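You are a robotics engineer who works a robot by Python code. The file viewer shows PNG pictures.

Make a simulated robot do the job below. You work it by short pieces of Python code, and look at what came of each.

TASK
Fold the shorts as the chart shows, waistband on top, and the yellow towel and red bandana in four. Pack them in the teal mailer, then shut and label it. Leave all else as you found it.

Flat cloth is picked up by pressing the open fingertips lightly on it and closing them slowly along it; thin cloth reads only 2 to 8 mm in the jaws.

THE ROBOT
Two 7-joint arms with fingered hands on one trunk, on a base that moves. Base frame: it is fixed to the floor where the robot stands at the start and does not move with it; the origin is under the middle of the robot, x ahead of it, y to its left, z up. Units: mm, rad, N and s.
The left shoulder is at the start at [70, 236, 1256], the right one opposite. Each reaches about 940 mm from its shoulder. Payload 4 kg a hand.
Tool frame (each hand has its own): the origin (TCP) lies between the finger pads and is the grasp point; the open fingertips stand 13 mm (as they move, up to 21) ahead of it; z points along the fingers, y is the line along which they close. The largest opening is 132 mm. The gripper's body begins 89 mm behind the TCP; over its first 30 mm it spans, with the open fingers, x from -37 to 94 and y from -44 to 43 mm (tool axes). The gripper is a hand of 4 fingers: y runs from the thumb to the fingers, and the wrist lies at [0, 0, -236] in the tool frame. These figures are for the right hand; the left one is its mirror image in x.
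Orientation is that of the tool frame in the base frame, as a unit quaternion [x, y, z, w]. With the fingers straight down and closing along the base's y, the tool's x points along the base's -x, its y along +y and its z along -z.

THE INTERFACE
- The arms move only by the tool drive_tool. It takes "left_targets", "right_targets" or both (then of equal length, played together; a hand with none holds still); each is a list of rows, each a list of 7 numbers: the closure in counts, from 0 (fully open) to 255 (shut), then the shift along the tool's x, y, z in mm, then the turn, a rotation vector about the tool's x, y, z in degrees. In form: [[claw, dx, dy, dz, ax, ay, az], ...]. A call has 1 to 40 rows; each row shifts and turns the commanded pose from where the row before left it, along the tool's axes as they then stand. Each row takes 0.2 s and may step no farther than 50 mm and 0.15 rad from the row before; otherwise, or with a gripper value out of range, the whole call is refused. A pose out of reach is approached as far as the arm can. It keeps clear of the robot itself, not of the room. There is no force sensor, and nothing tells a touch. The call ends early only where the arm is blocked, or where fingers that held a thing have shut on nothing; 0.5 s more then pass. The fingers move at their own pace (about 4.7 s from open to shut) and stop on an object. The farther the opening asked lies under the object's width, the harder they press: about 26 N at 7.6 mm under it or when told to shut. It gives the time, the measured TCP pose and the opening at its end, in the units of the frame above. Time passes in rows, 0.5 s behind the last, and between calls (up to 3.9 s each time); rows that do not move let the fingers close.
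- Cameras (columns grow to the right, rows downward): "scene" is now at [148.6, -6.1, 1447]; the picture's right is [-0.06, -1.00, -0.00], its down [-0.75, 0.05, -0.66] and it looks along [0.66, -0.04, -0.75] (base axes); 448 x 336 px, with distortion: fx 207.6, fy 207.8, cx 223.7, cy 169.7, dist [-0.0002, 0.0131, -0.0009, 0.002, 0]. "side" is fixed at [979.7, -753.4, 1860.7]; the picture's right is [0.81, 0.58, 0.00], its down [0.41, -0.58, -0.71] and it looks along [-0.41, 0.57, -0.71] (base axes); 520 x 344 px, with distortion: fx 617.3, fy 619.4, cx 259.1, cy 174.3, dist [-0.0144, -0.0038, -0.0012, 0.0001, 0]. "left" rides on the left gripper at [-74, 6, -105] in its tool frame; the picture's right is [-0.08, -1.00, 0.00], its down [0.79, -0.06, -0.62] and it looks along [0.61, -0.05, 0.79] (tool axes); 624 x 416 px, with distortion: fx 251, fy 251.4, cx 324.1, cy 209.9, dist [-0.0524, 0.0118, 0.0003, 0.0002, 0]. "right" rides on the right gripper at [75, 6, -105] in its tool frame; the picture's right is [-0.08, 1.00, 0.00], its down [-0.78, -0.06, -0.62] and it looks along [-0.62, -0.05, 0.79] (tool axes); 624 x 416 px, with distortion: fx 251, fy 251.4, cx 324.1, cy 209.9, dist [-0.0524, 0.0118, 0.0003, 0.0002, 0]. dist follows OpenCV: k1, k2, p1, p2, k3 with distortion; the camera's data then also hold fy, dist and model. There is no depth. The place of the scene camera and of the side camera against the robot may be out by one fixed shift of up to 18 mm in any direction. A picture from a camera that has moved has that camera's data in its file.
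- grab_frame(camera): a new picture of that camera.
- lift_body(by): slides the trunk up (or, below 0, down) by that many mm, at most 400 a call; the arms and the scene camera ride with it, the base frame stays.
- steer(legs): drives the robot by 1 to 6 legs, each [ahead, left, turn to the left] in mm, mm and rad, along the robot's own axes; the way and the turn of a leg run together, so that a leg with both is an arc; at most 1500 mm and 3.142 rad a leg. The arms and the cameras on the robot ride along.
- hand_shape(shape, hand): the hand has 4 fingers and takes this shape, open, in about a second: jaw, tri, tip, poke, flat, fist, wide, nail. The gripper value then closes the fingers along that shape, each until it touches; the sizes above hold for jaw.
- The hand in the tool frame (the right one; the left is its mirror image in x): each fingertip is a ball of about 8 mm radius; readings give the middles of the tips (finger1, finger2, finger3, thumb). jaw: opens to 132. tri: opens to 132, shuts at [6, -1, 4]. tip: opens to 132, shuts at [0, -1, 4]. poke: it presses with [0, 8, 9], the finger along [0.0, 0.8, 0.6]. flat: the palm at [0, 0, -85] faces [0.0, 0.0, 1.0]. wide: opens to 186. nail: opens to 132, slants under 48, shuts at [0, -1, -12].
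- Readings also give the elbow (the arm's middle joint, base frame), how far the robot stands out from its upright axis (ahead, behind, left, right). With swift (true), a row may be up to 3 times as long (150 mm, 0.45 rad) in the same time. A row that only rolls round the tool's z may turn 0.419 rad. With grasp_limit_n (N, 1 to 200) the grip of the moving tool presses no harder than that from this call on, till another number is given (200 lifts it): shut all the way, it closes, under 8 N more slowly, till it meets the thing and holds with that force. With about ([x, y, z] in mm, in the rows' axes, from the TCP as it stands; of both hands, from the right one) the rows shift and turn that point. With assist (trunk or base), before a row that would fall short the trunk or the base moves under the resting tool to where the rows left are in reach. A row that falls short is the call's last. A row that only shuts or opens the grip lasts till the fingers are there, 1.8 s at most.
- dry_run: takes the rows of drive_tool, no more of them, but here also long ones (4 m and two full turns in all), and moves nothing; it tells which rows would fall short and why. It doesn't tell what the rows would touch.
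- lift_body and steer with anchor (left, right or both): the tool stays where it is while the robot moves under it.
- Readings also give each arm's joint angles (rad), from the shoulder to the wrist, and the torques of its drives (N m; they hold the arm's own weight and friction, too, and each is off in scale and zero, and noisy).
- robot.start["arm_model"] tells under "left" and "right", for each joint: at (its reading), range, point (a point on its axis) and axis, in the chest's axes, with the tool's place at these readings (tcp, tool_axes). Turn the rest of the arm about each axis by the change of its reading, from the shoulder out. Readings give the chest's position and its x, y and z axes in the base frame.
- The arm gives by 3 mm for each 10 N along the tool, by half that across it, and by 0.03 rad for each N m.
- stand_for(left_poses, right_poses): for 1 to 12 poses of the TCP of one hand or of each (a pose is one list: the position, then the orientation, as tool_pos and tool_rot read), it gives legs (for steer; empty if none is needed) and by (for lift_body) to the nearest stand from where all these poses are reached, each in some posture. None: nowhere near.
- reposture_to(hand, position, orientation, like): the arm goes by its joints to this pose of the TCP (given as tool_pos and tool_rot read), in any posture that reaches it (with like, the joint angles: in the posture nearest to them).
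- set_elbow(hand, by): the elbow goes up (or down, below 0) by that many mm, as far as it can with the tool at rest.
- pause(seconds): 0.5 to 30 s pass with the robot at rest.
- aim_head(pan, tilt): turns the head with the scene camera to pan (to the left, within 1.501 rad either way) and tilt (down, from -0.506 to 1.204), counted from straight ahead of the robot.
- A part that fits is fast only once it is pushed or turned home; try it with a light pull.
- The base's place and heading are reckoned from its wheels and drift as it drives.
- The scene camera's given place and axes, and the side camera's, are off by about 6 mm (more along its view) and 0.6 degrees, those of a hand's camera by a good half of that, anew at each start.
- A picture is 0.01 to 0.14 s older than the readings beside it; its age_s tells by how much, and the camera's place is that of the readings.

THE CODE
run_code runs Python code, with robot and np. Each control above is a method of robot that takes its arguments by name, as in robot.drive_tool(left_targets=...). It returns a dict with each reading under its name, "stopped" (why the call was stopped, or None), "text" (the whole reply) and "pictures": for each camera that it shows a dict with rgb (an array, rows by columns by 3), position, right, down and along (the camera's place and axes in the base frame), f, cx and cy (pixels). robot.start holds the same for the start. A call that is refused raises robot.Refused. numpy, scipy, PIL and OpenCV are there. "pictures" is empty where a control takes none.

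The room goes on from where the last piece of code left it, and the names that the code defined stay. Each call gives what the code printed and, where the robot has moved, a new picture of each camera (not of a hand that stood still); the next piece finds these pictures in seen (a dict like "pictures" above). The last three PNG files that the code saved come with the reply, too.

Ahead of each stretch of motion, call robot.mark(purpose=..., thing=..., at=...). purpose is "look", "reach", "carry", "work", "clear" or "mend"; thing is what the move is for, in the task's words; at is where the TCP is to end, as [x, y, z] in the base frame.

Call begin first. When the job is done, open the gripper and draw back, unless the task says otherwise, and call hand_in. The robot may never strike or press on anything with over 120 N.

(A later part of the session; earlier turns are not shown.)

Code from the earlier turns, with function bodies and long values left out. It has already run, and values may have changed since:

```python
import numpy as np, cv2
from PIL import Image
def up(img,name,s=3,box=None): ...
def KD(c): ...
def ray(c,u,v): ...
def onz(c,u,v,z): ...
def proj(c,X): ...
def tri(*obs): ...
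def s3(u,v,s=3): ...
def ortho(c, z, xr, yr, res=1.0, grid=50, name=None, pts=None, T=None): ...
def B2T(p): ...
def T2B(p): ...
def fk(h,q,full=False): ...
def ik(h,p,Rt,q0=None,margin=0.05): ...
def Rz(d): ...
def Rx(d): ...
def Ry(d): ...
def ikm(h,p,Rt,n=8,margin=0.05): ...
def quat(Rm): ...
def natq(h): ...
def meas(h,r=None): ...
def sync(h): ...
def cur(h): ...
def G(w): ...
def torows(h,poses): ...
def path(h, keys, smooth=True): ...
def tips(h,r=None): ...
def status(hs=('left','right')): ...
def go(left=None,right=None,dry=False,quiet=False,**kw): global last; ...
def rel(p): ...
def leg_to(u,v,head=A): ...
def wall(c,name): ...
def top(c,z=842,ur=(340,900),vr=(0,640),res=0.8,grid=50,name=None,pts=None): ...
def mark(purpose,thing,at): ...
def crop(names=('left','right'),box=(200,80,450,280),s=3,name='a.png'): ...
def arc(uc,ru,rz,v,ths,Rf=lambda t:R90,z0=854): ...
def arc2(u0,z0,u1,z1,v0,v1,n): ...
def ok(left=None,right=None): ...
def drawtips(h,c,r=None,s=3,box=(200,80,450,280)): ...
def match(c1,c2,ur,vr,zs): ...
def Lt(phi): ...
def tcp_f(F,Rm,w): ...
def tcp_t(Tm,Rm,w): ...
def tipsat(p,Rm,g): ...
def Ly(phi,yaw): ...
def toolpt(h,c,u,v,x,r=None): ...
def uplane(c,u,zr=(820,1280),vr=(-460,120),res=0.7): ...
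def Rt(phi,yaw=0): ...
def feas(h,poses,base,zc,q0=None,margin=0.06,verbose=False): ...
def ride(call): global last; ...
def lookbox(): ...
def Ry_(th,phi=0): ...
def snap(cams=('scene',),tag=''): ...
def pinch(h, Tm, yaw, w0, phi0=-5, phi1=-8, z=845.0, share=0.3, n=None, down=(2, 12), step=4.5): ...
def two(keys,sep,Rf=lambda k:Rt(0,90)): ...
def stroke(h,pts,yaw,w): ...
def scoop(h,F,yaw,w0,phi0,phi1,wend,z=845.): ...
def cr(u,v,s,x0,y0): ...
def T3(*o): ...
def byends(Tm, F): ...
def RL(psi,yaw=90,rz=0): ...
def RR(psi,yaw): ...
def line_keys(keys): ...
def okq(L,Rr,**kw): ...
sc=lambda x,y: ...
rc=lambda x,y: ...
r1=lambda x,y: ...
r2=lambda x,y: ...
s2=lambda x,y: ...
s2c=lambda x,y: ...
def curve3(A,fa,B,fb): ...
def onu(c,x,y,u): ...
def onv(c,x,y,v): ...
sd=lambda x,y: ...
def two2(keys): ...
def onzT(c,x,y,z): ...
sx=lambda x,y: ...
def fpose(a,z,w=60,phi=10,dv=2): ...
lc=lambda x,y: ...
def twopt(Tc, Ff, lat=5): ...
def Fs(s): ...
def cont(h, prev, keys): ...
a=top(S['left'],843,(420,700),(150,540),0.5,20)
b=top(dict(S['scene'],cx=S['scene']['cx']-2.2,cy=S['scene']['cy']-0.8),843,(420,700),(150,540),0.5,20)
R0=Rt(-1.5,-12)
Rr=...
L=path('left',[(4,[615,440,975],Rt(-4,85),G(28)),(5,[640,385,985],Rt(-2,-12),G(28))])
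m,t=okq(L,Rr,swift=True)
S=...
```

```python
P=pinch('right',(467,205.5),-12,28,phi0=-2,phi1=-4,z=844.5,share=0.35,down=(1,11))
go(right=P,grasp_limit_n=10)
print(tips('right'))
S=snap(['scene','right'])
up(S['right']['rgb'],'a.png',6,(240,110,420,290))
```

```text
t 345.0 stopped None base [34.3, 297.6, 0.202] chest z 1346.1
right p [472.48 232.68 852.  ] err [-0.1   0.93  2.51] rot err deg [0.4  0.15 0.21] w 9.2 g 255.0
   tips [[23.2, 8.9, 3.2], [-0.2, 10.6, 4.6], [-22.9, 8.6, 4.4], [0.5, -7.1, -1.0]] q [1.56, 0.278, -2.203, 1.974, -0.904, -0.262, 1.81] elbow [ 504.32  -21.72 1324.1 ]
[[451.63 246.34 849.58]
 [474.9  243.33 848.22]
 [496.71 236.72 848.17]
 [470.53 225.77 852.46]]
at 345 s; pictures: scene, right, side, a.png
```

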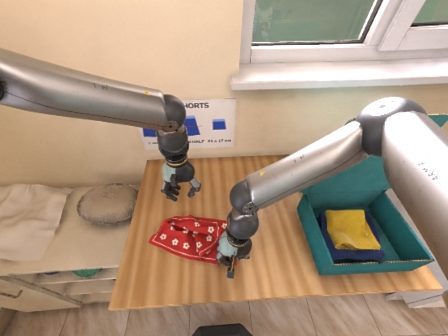

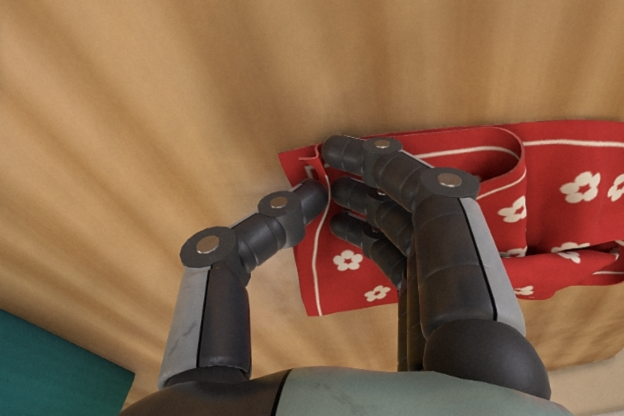

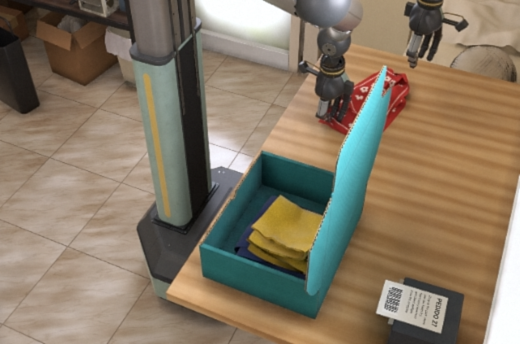

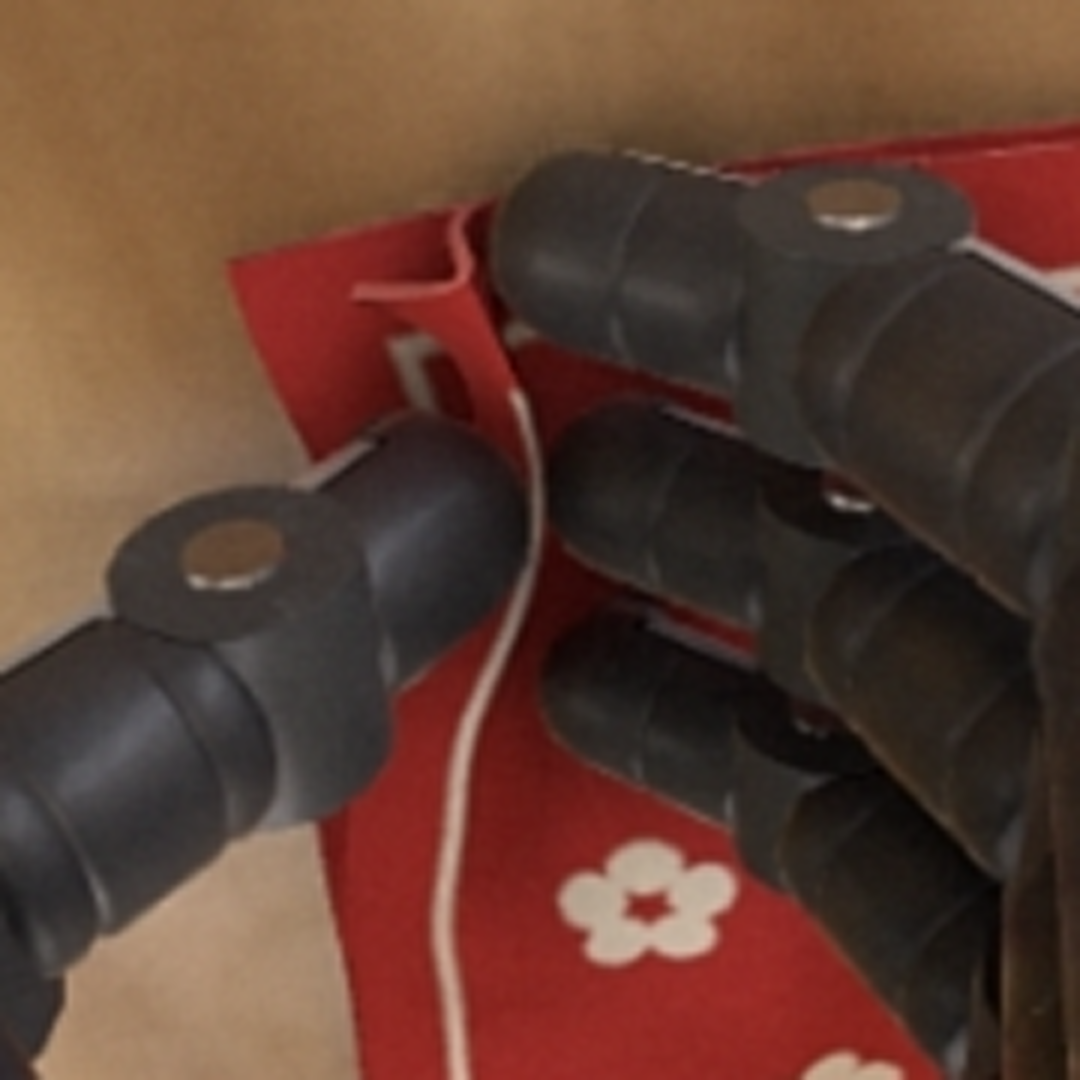

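```python
R0=Rt(-2,-12)
Rr=path('right',[(2,tcp_t([470,223,851],R0,12),R0,G(12)),(3,tcp_t([470,217,862],R0,28),R0,G(28))])
mark('mend','red bandana',tcp_t([470,219,846],R0,28))
go(right=Rr)
print(tips('right'))
S=snap(['scene','right'])
Image.fromarray(top(S['right'],842,(430,620),(160,300),0.2,10)).save('a.png')
up(S['right']['rgb'],'c.png',6,(240,90,420,270))
```

```text
t 346.5 stopped None base [34.3, 297.5, 0.202] chest z 1346.0
right p [474.62 238.97 867.2 ] err [-0.24 -0.88  0.88] rot err deg [-0.05  0.01  0.2 ] w 26.8 g 201.0
   tips [[23.2, 21.1, 5.5], [-0.1, 22.0, 5.2], [-23.2, 21.8, 4.5], [0.1, -23.2, 3.8]] q [1.588, 0.234, -2.169, 1.97, -0.974, -0.218, 1.871] elbow [ 507.46   -5.72 1335.  ]
[[456.26 264.54 862.42]
 [479.25 260.65 862.75]
 [501.81 255.7  863.44]
 [469.8  216.42 862.61]]
at 347 s; pictures: scene, right, side, a.png, c.png
```

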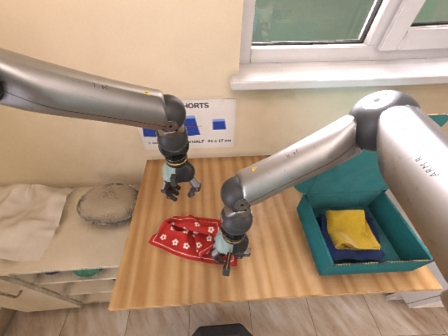

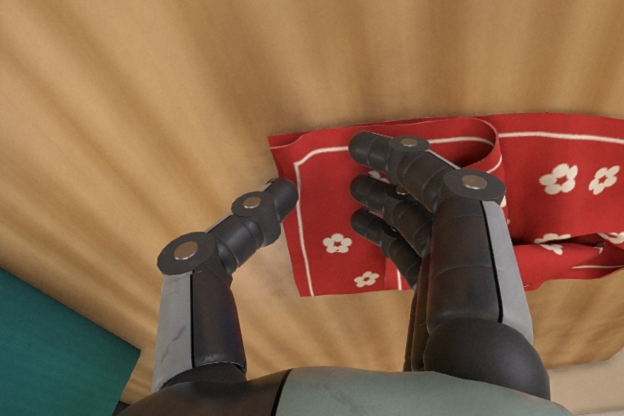

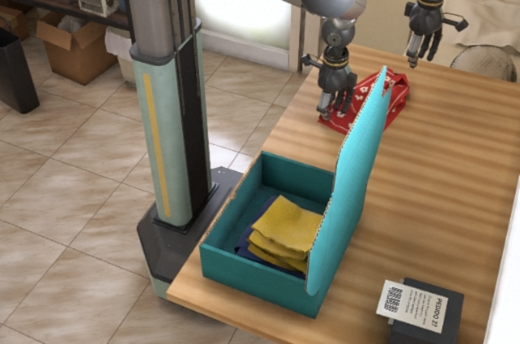

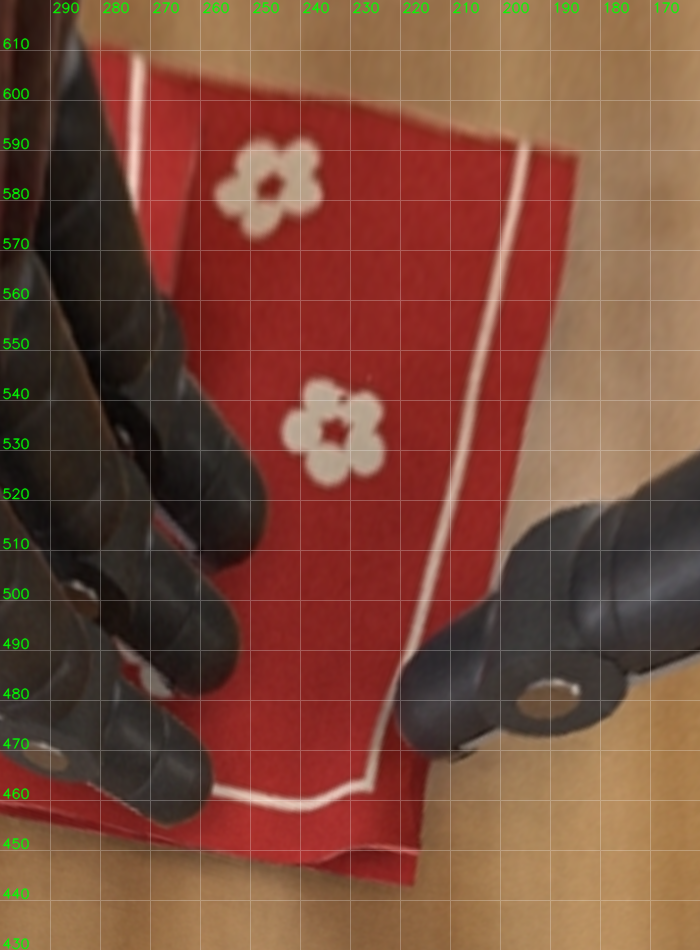

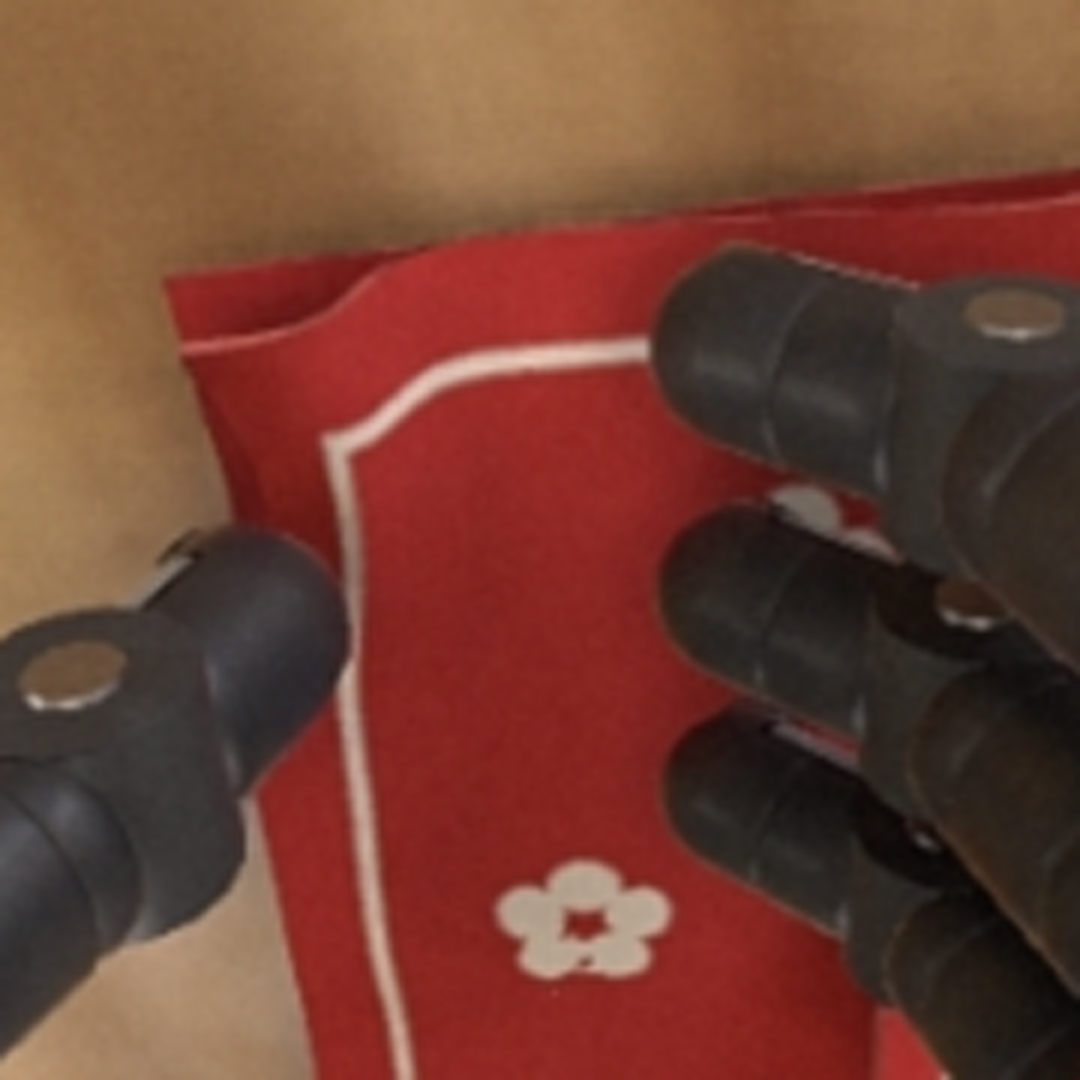

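```python
P=pinch('right',(467.5,221),-12,28,phi0=-2,phi1=-6,z=845.0,share=0.5,down=(1,7))[1:]
go(right=P,grasp_limit_n=12)
print(tips('right'))
S=snap(['scene','right'])
up(S['right']['rgb'],'a.png',6,(240,100,420,280))
```

```text
t 349.2 stopped None base [34.3, 297.5, 0.202] chest z 1345.4
right p [471.95 243.31 852.  ] err [-0.35 -0.26  1.62] rot err deg [-0.1   0.27 -0.13] w 9.0 g 255.0
   tips [[22.7, 8.5, 2.9], [0.4, 11.6, 3.7], [-22.3, 8.5, 2.9], [0.1, -5.9, 0.3]] q [1.557, 0.274, -2.199, 1.977, -0.88, -0.276, 1.815] elbow [ 504.64  -20.66 1323.  ]
[[451.58 256.64 850.08]
 [474.05 255.05 849.5 ]
 [495.58 247.18 849.88]
 [470.62 237.62 851.1 ]]
at 349 s; pictures: scene, right, side, a.png
```

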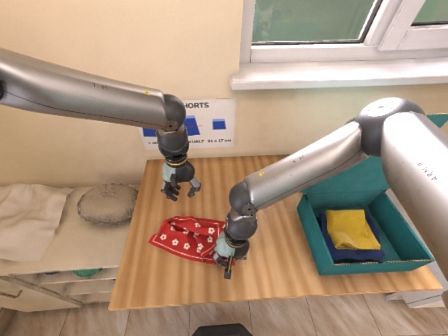

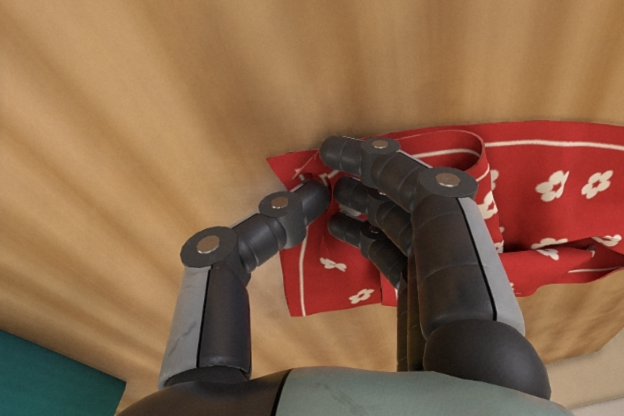

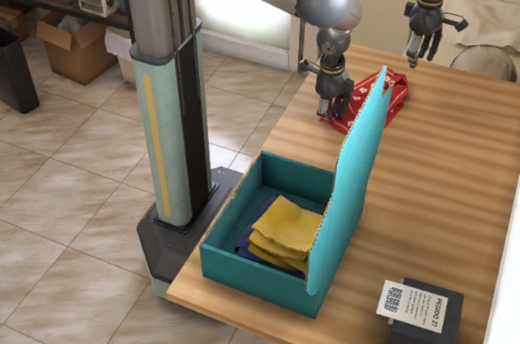

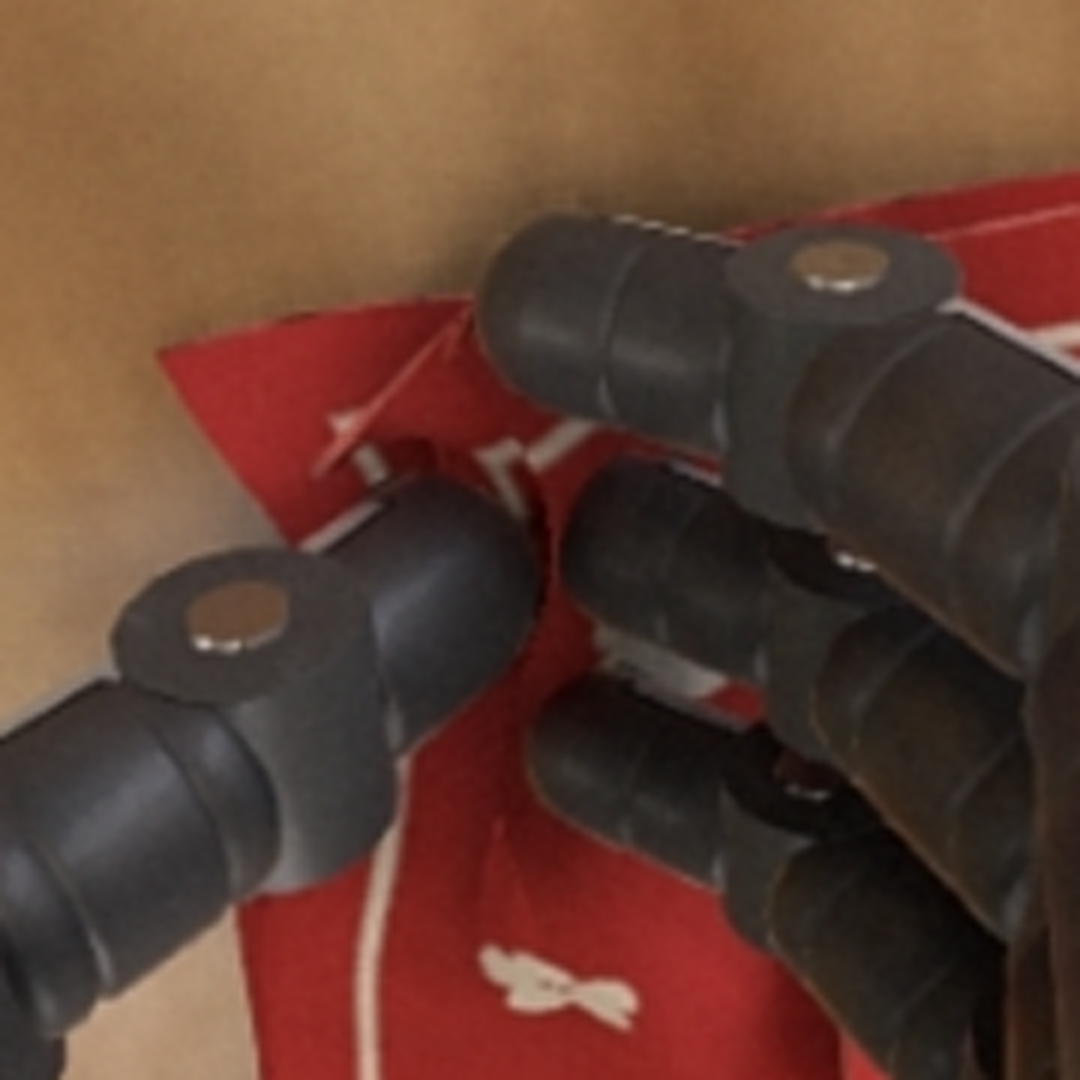

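```python
print(onzT(S['right'],240+160/6-.5,100+355/6-.5,841),onzT(S['right'],291,316,841))
p,Rm,g=cur('right')
Rr=path('right',[(1,p+[0,0,5],None,255),(3,p+[3,0,28],Ry(-16)@Rt(-3,-12),255)])
print((Ry(-16)@Rt(-3,-12))[:,2])
go(right=Rr,grasp_limit_n=12)
S=snap(['scene','right','left','side'])
up(S['right']['rgb'],'a.png',5,(220,70,440,290))
up(S['side']['rgb'],'b.png',12,(305,80,395,150))
```

```text
[445.8 222.4 841. ] [586.6 180.9 841. ]
[ 0.29  0.05 -0.96]
t 350.5 stopped None base [34.3, 297.6, 0.202] chest z 1345.4
right p [475.32 243.32 878.5 ] err [ 0.02 -0.25  0.12] rot err deg [ 0.08  0.12 -0.08] w 4.0 g 255.0
   tips [[23.5, 5.4, 2.8], [0.3, 11.8, 5.6], [-22.1, 3.9, 3.2], [-0.2, -5.0, -0.3]] q [1.592, 0.154, -2.208, 2.131, -1.051, -0.595, 2.105] elbow [ 511.2    20.98 1334.1 ]
at 351 s; pictures: scene, right, side, a.png, b.png
```

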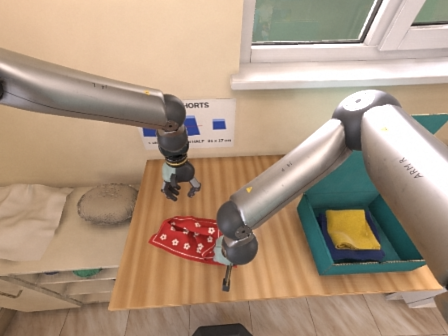

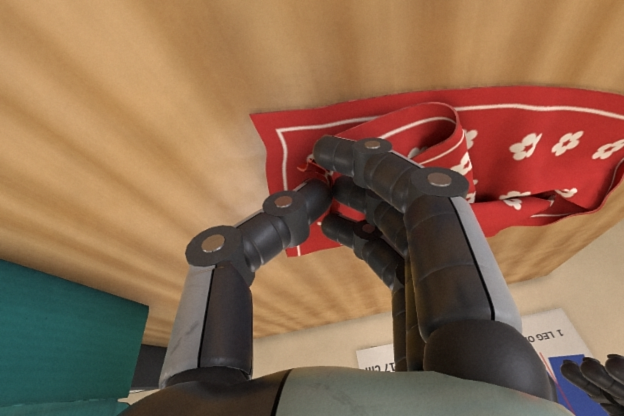

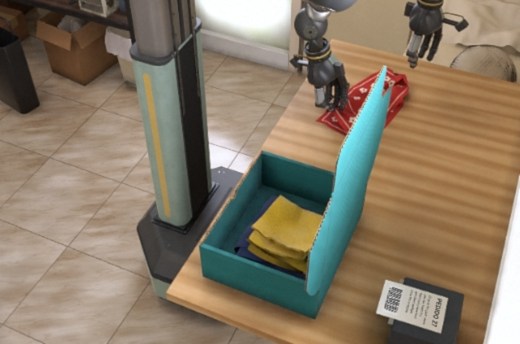

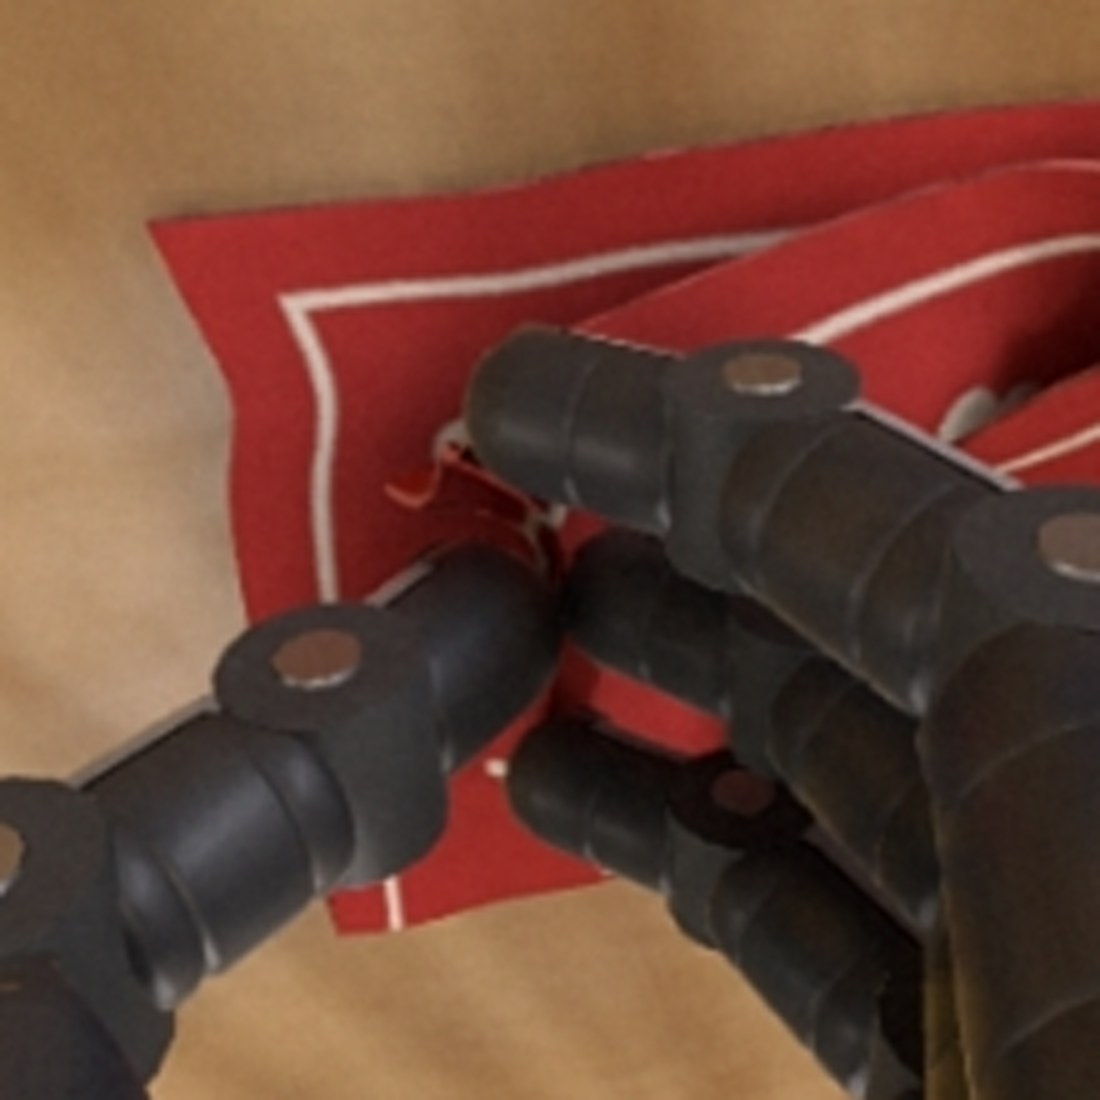

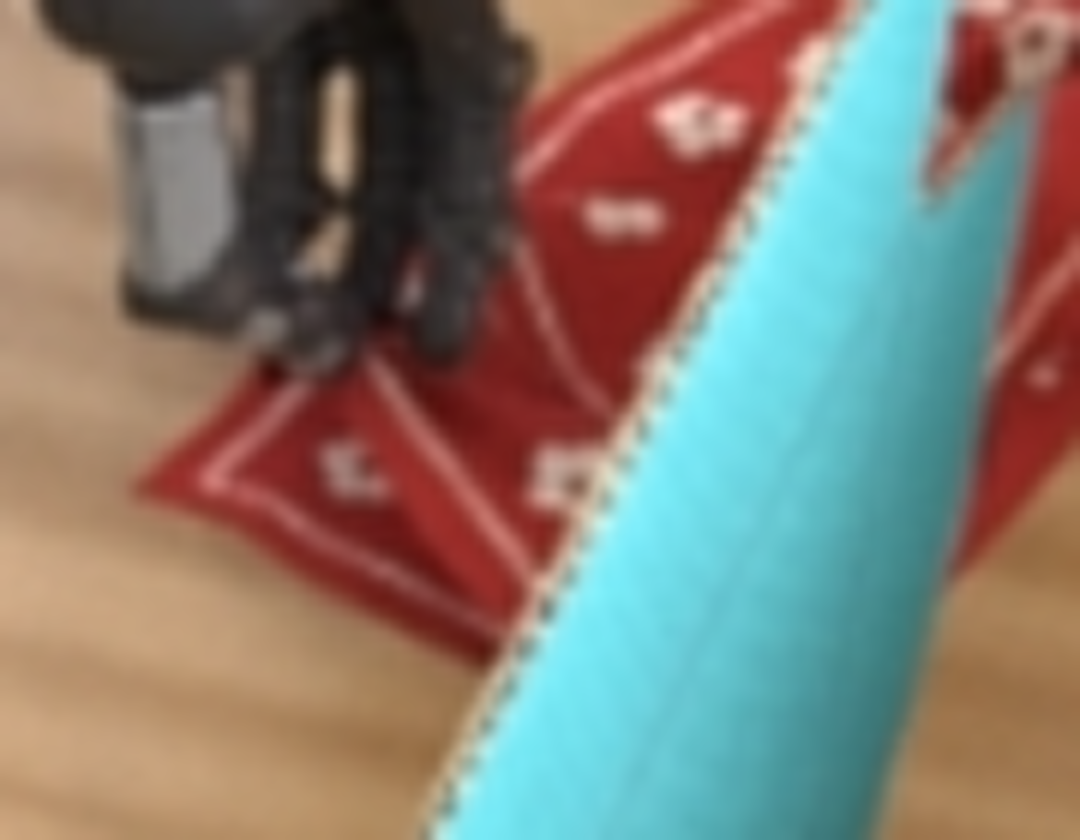

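```python
Ra=Rt(1,78);La=Rt(1,60)
Rr=path('right',[(3,[545,252,880],Rt(-3,-5),255),(3,[550,252,882],Rt(-3,0),G(16)),(2,[535,248,925],Rt(-2,25),G(26)),(3,[475,242,905],Ra,G(27))])
L=path('left',[(5,[600,450,960],Rt(0,20),G(27)),(6,[560,495,905],La,G(27))])
m,t=okq(L,Rr,swift=True);print(m,t)
if t[0].startswith('every'):
    mark('mend','red bandana',[465,240,850])
    go(left=L,right=Rr,swift=True)
    S=snap(['scene','right','left'])
    a=top(S['right'],841,(420,620),(170,370),0.3,10);b=top(S['left'],841,(470,670),(370,570),0.3,10)
    Image.fromarray(np.hstack([b,a])).save('a.png')
    up(S['scene']['rgb'],'b.png',8,(130,190,270,280))
```

```text
[(np.float64(17.7), np.float64(6.7)), (np.float64(32.8), np.float64(17.7))] ['every row is in reach']
t 353.2 stopped None base [34.3, 297.6, 0.202] chest z 1346.4
left p [555.47 492.9  905.8 ] err [-4.53 -2.1   0.8 ] rot err deg [-0.13  0.59  0.95] w 27.4 g 203.0
   tips [[-22.4, 20.7, 5.6], [0.6, 21.3, 4.8], [23.2, 22.2, 5.0], [0.5, -24.2, 3.6]] q [1.712, 0.668, -2.196, 1.939, -1.014, -0.084, -0.864] elbow [ 452.93  715.48 1368.9 ]
right p [474.21 241.92 905.9 ] err [-0.79 -0.08  0.9 ] rot err deg [ 0.16 -0.01  0.28] w 26.6 g 203.0
   tips [[23.1, 22.5, 5.1], [-0.2, 21.0, 5.1], [-23.4, 20.8, 6.1], [0.3, -23.2, 3.8]] q [1.749, 0.159, -2.215, 2.04, -0.944, -0.122, 0.424] elbow [ 508.71   19.35 1389.1 ]
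at 353 s; pictures: scene, right, left, side, a.png, b.png
```

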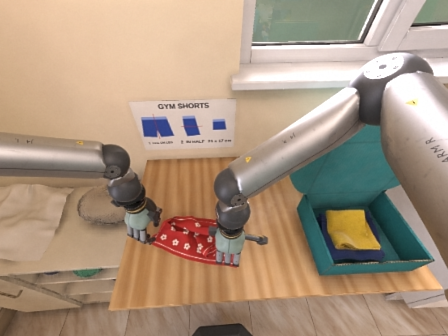

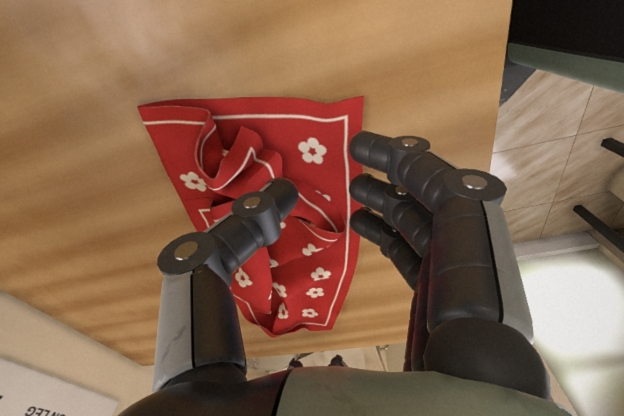

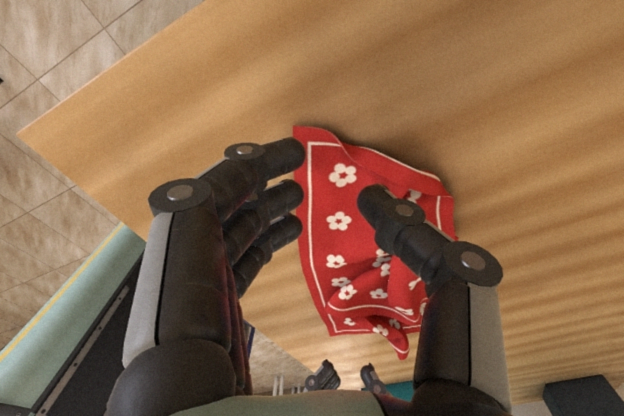

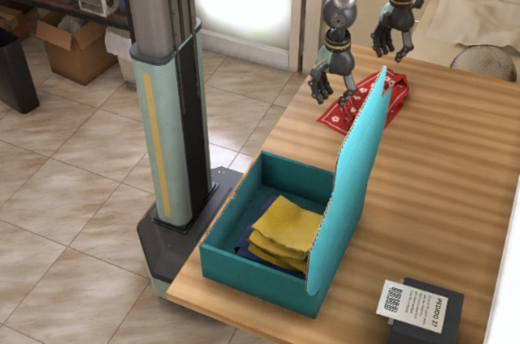

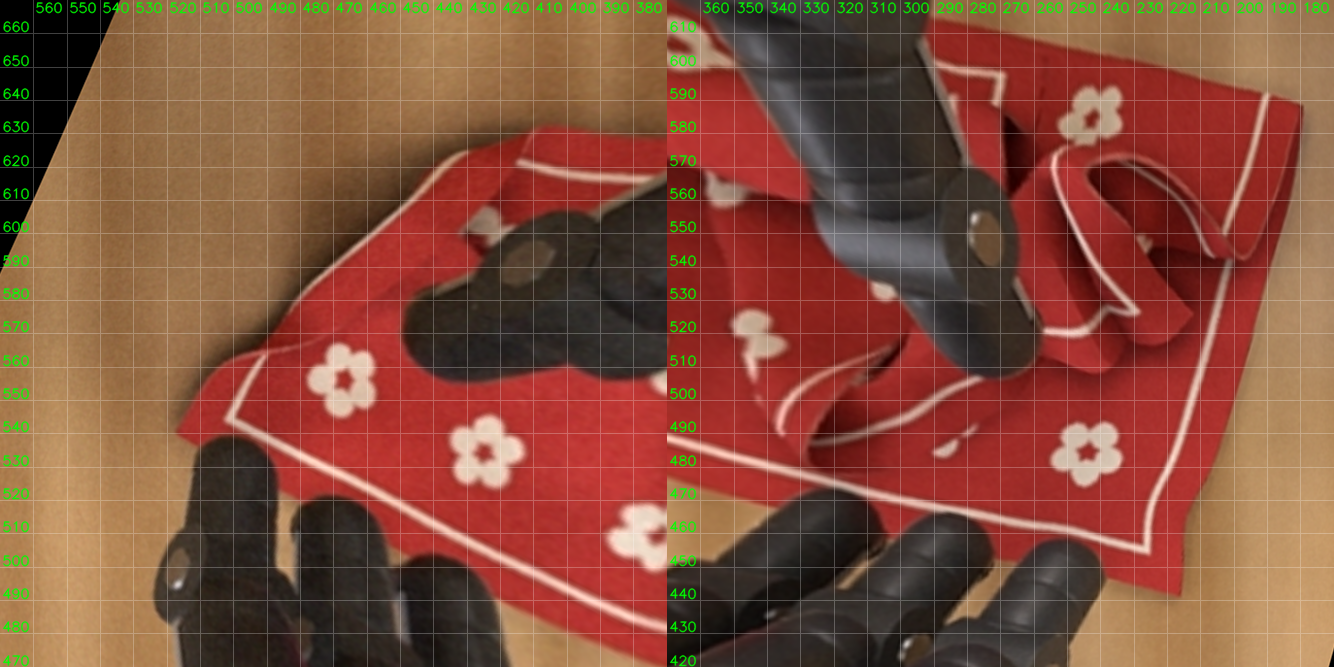

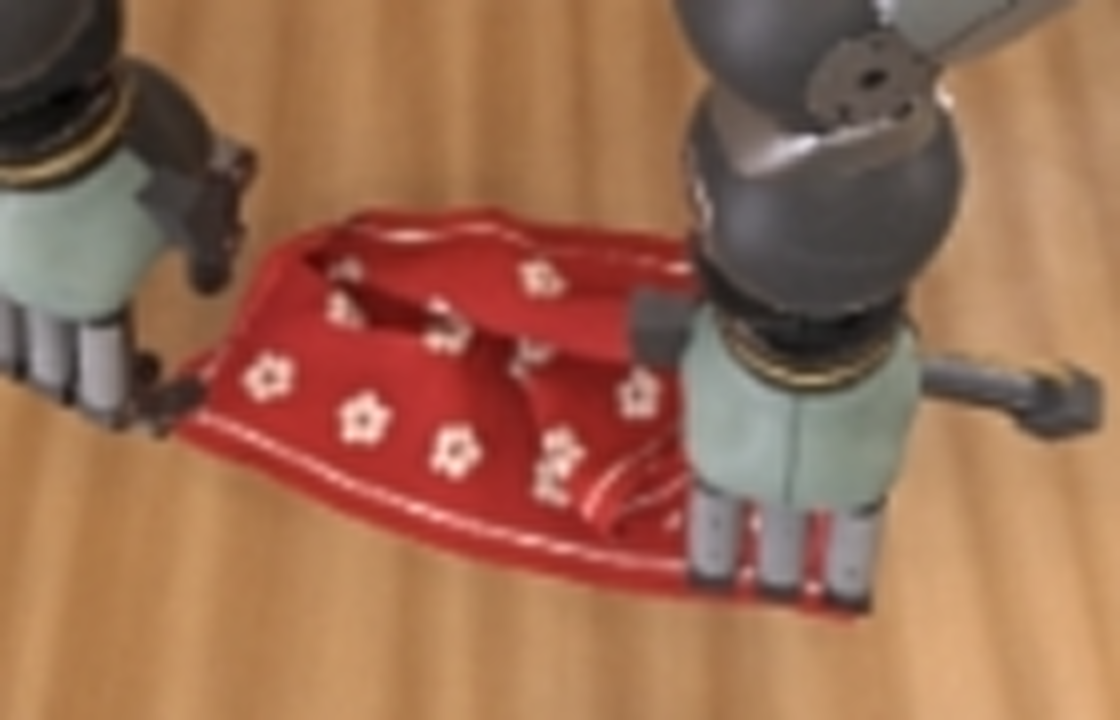

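```python
def scoop2(h,F,yaw,w0=27,z=844.,n0=3):
    P=scoop(h,F,yaw,w0,0,1,2,z=z);R0=Rt(0,yaw)
    return path(h,[(n0,tcp_f([F[0],F[1],z+16],R0,w0),R0,G(w0)),(1,tcp_f([F[0],F[1],z+6],R0,w0),R0,G(w0))])+P[3:]
Rr=scoop2('right',(439.8,238),77);L=scoop2('left',(528.5,503.6),62.5)
m,t=okq(L,Rr);print(m,t)
if t[0].startswith('every'):
    mark('reach','red bandana',Rr[-1][0])
    go(left=L,right=Rr,grasp_limit_n=10)
    S=snap(['scene','right','left'])
    a=cv2.resize(S['left']['rgb'][100:280,250:400],None,fx=4,fy=4,interpolation=cv2.INTER_CUBIC);b=cv2.resize(S['right']['rgb'][100:280,250:400],None,fx=4,fy=4,interpolation=cv2.INTER_CUBIC)
    Image.fromarray(np.hstack([a,b])).save('c.png')
```

```text
[(np.float64(16.2), np.float64(0.9)), (np.float64(17.2), np.float64(0.5))] ['every row is in reach']
t 356.3 stopped None base [34.3, 297.5, 0.202] chest z 1346.0
left p [552.94 486.69 852.1 ] err [-6.08 -1.02  1.93] rot err deg [0.25 1.05 1.15] w 8.5 g 255.0
   tips [[-22.7, 8.3, 2.9], [0.0, 11.4, 4.3], [22.9, 7.9, 3.9], [0.4, -7.2, 0.0]] q [1.541, 0.635, -2.138, 1.826, -1.002, -0.162, -0.881] elbow [ 458.92  705.04 1321.2 ]
right p [471.33 231.08 852.  ] err [-2.    0.82  1.83] rot err deg [-0.11  0.22  0.22] w 7.7 g 255.0
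   tips [[22.8, 7.9, 2.8], [-0.2, 11.4, 3.4], [-22.3, 6.8, 2.7], [0.3, -7.9, -0.4]] q [1.597, 0.183, -2.239, 1.948, -0.941, -0.222, 0.342] elbow [ 509.73   10.05 1336.  ]
at 356 s; pictures: scene, right, left, side, c.png
```

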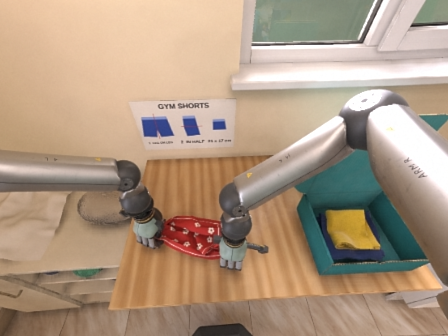

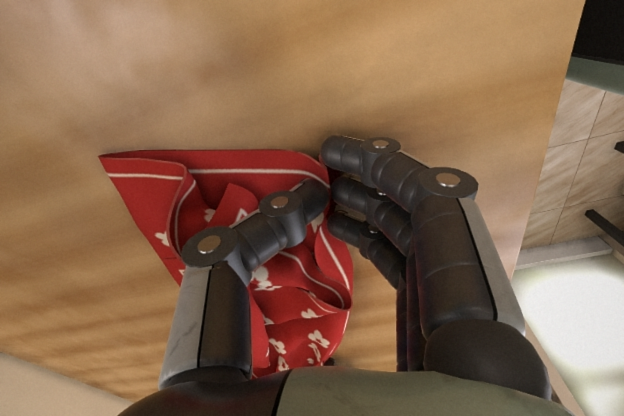

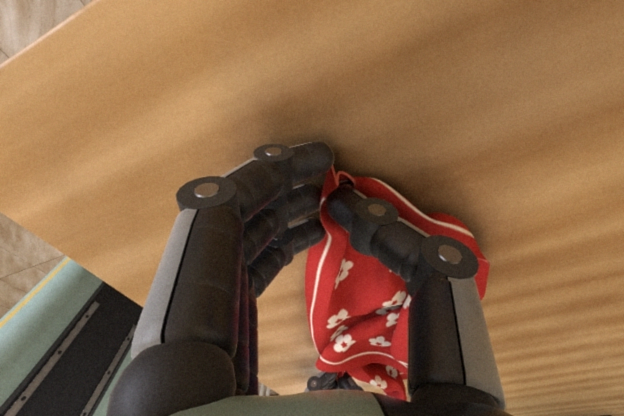

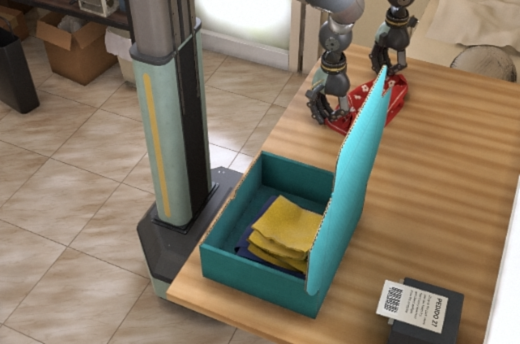

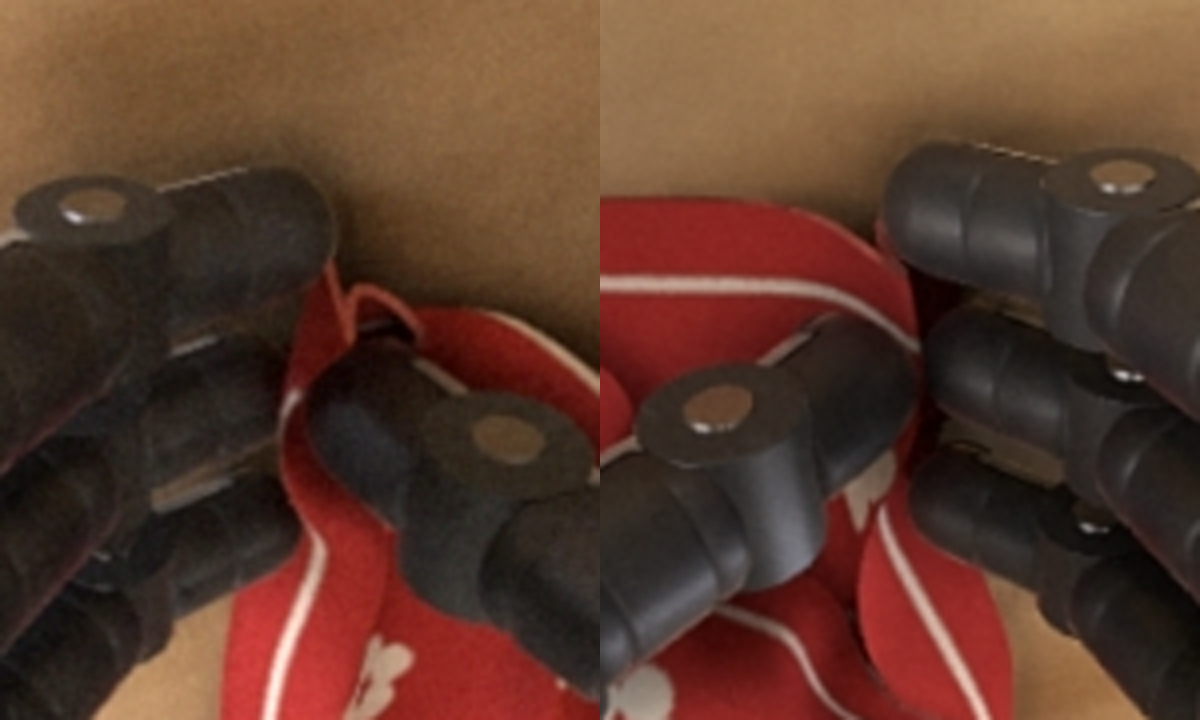

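```python
Rr=path('right',[(2,[474,233,868],Rt(0,78),255),(4,[490,255,990],Rt(0,85),255),(5,[480,280,1165],RR(8,90),255)])
L=path('left',[(2,[555,487,868],Rt(0,66),255),(4,[525,516,990],Rt(0,80),255),(5,[484,546,1165],RL(8,90),255)])
print([round(np.linalg.norm(a[0]-b[0])) for a,b in zip(L,Rr)])
m,t=okq(L,Rr);print(m,t)
if t[0].startswith('every'):
    mark('carry','red bandana',Rr[-1][0])
    go(left=L,right=Rr,grasp_limit_n=10)
    robot.pause(seconds=0.5)
    S=snap(['scene','right','left','side'])
    up(S['scene']['rgb'],'a.png',6,(70,140,270,290))
    up(S['side']['rgb'],'b.png',8,(305,0,420,130))
```

```text
[269, 267, 264, 263, 263, 263, 264, 264, 265, 265, 266]
[(np.float64(38.4), np.float64(3.5)), (np.float64(37.6), np.float64(1.9))] ['every row is in reach']
t 359.8 stopped None base [34.3, 297.6, 0.202] chest z 1345.9
left p [ 479.96  542.7  1166.6 ] err [-4.04 -3.3   1.6 ] rot err deg [0.   0.82 1.09] w 0.0 g 255.0
   tips [[-23.0, 2.2, 3.6], [0.4, 10.3, 6.8], [21.9, 2.0, 3.7], [0.5, -4.5, 2.3]] q [2.438, 1.077, -2.108, 2.335, -1.346, 0.503, -0.316] elbow [ 298.74  814.11 1479.  ]
right p [ 477.94  278.83 1165.7 ] err [-2.06 -1.17  0.7 ] rot err deg [ 0.    0.16 -0.08] w 0.4 g 255.0
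   tips [[22.9, 3.1, 2.4], [0.2, 11.4, 6.4], [-23.2, 3.0, 3.4], [-0.1, -5.1, 1.7]] q [2.168, 0.38, -1.766, 2.175, -1.122, 0.435, 0.307] elbow [ 442.98  -50.78 1528.9 ]
at 361 s; pictures: scene, right, left, side, a.png, b.png
```

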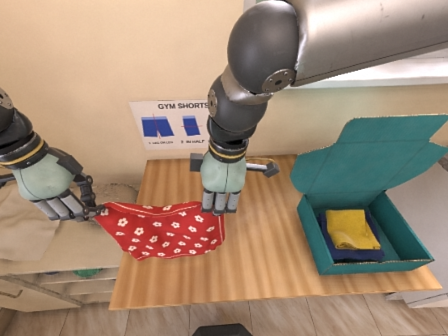

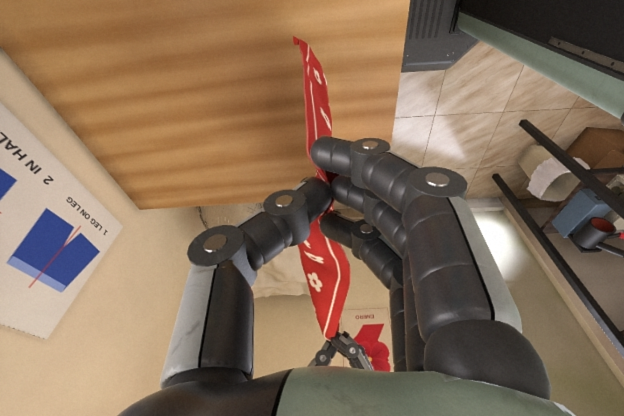

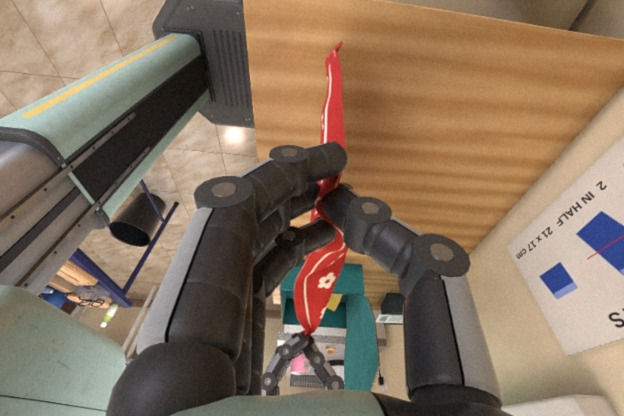

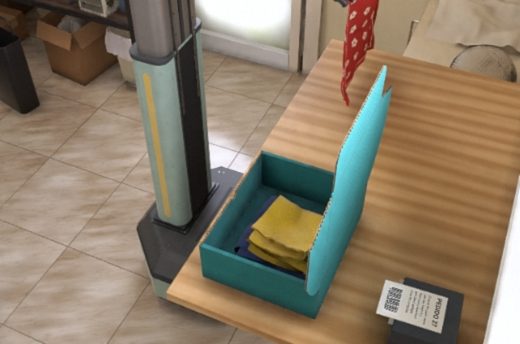

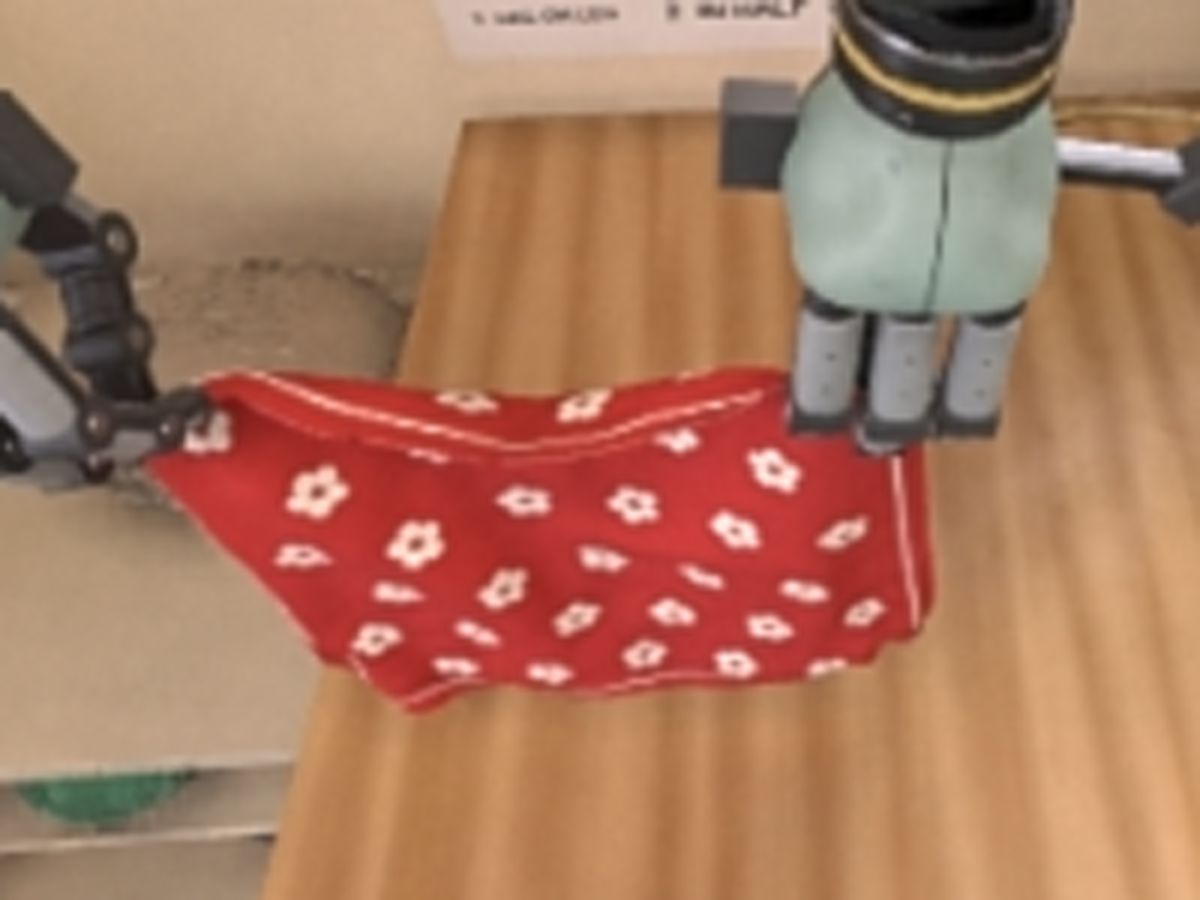

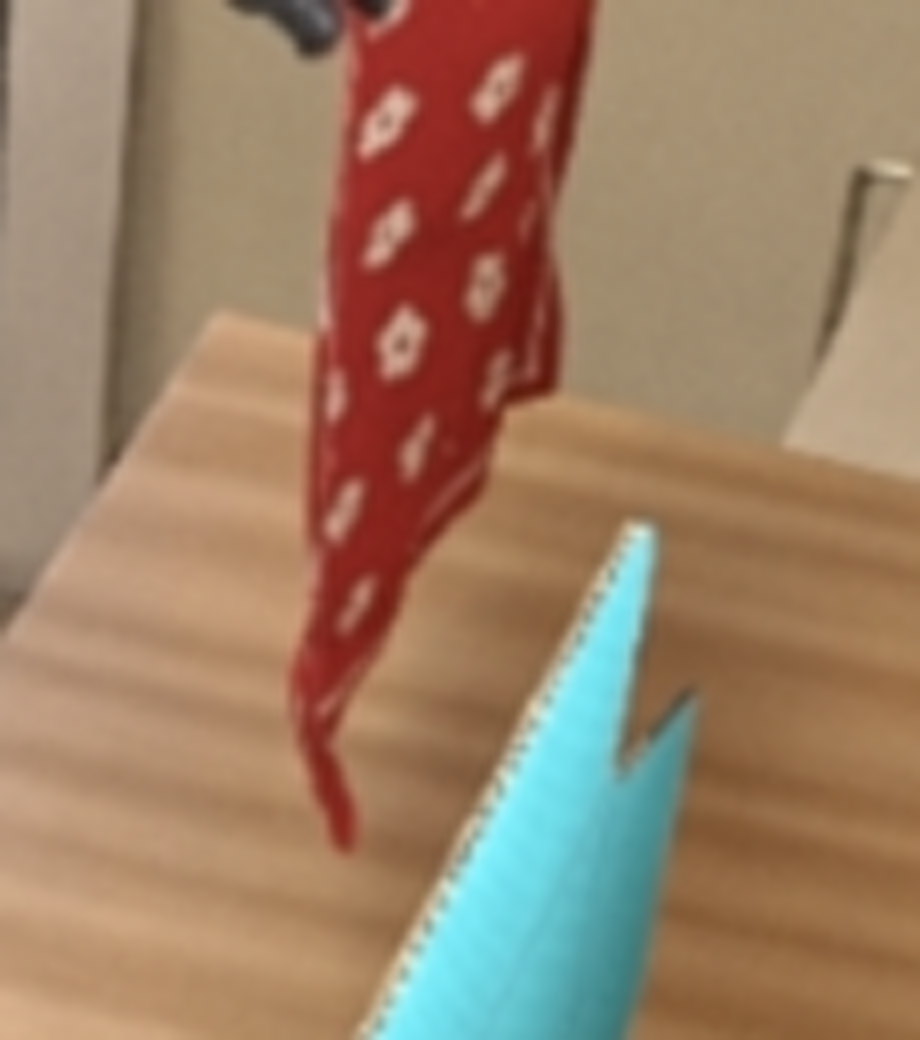

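```python
L,Rr=two2([(3,495,276,276,1143,6,0,255,(3,0)),(3,552,274,279,1116,4,0,255,(3,0)),(3,616,274,279,1060,2,0,255,(3,0)),(3,655,274,279,988,0,0,255,(3,0))])
m,t=okq(L,Rr);print(m,t)
if t[0].startswith('every'):
    mark('work','red bandana',Rr[-1][0])
    go(left=L,right=Rr)
    S=snap(['scene','side','left','right'])
    up(S['scene']['rgb'],'a.png',7,(100,150,260,280))
    up(S['side']['rgb'],'b.png',7,(300,10,450,150))
```

```text
[(np.float64(30.0), np.float64(0.7)), (np.float64(30.0), np.float64(0.7))] ['every row is in reach']
t 366.5 stopped None base [34.3, 297.5, 0.202] chest z 1345.4
left p [653.41 552.43 987.5 ] err [-4.59 -0.57 -0.5 ] rot err deg [-0.09  0.66  0.86] w 0.0 g 255.0
   tips [[-23.0, 2.2, 3.6], [0.4, 10.3, 6.8], [21.9, 2.0, 3.7], [0.5, -4.5, 2.3]] q [1.874, 0.667, -2.192, 1.642, -1.131, 0.215, -0.607] elbow [ 445.76  714.94 1414.9 ]
right p [654.78 273.96 988.  ] err [-0.22 -0.04  0.  ] rot err deg [ 0.16 -0.02  0.22] w 0.4 g 255.0
   tips [[22.9, 3.1, 2.4], [0.2, 11.4, 6.4], [-23.2, 3.0, 3.4], [-0.1, -5.1, 1.7]] q [1.854, 0.061, -2.164, 1.445, -1.026, 0.344, -0.18] elbow [ 503.72   54.11 1425.9 ]
at 367 s; pictures: scene, right, left, side, a.png, b.png
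```

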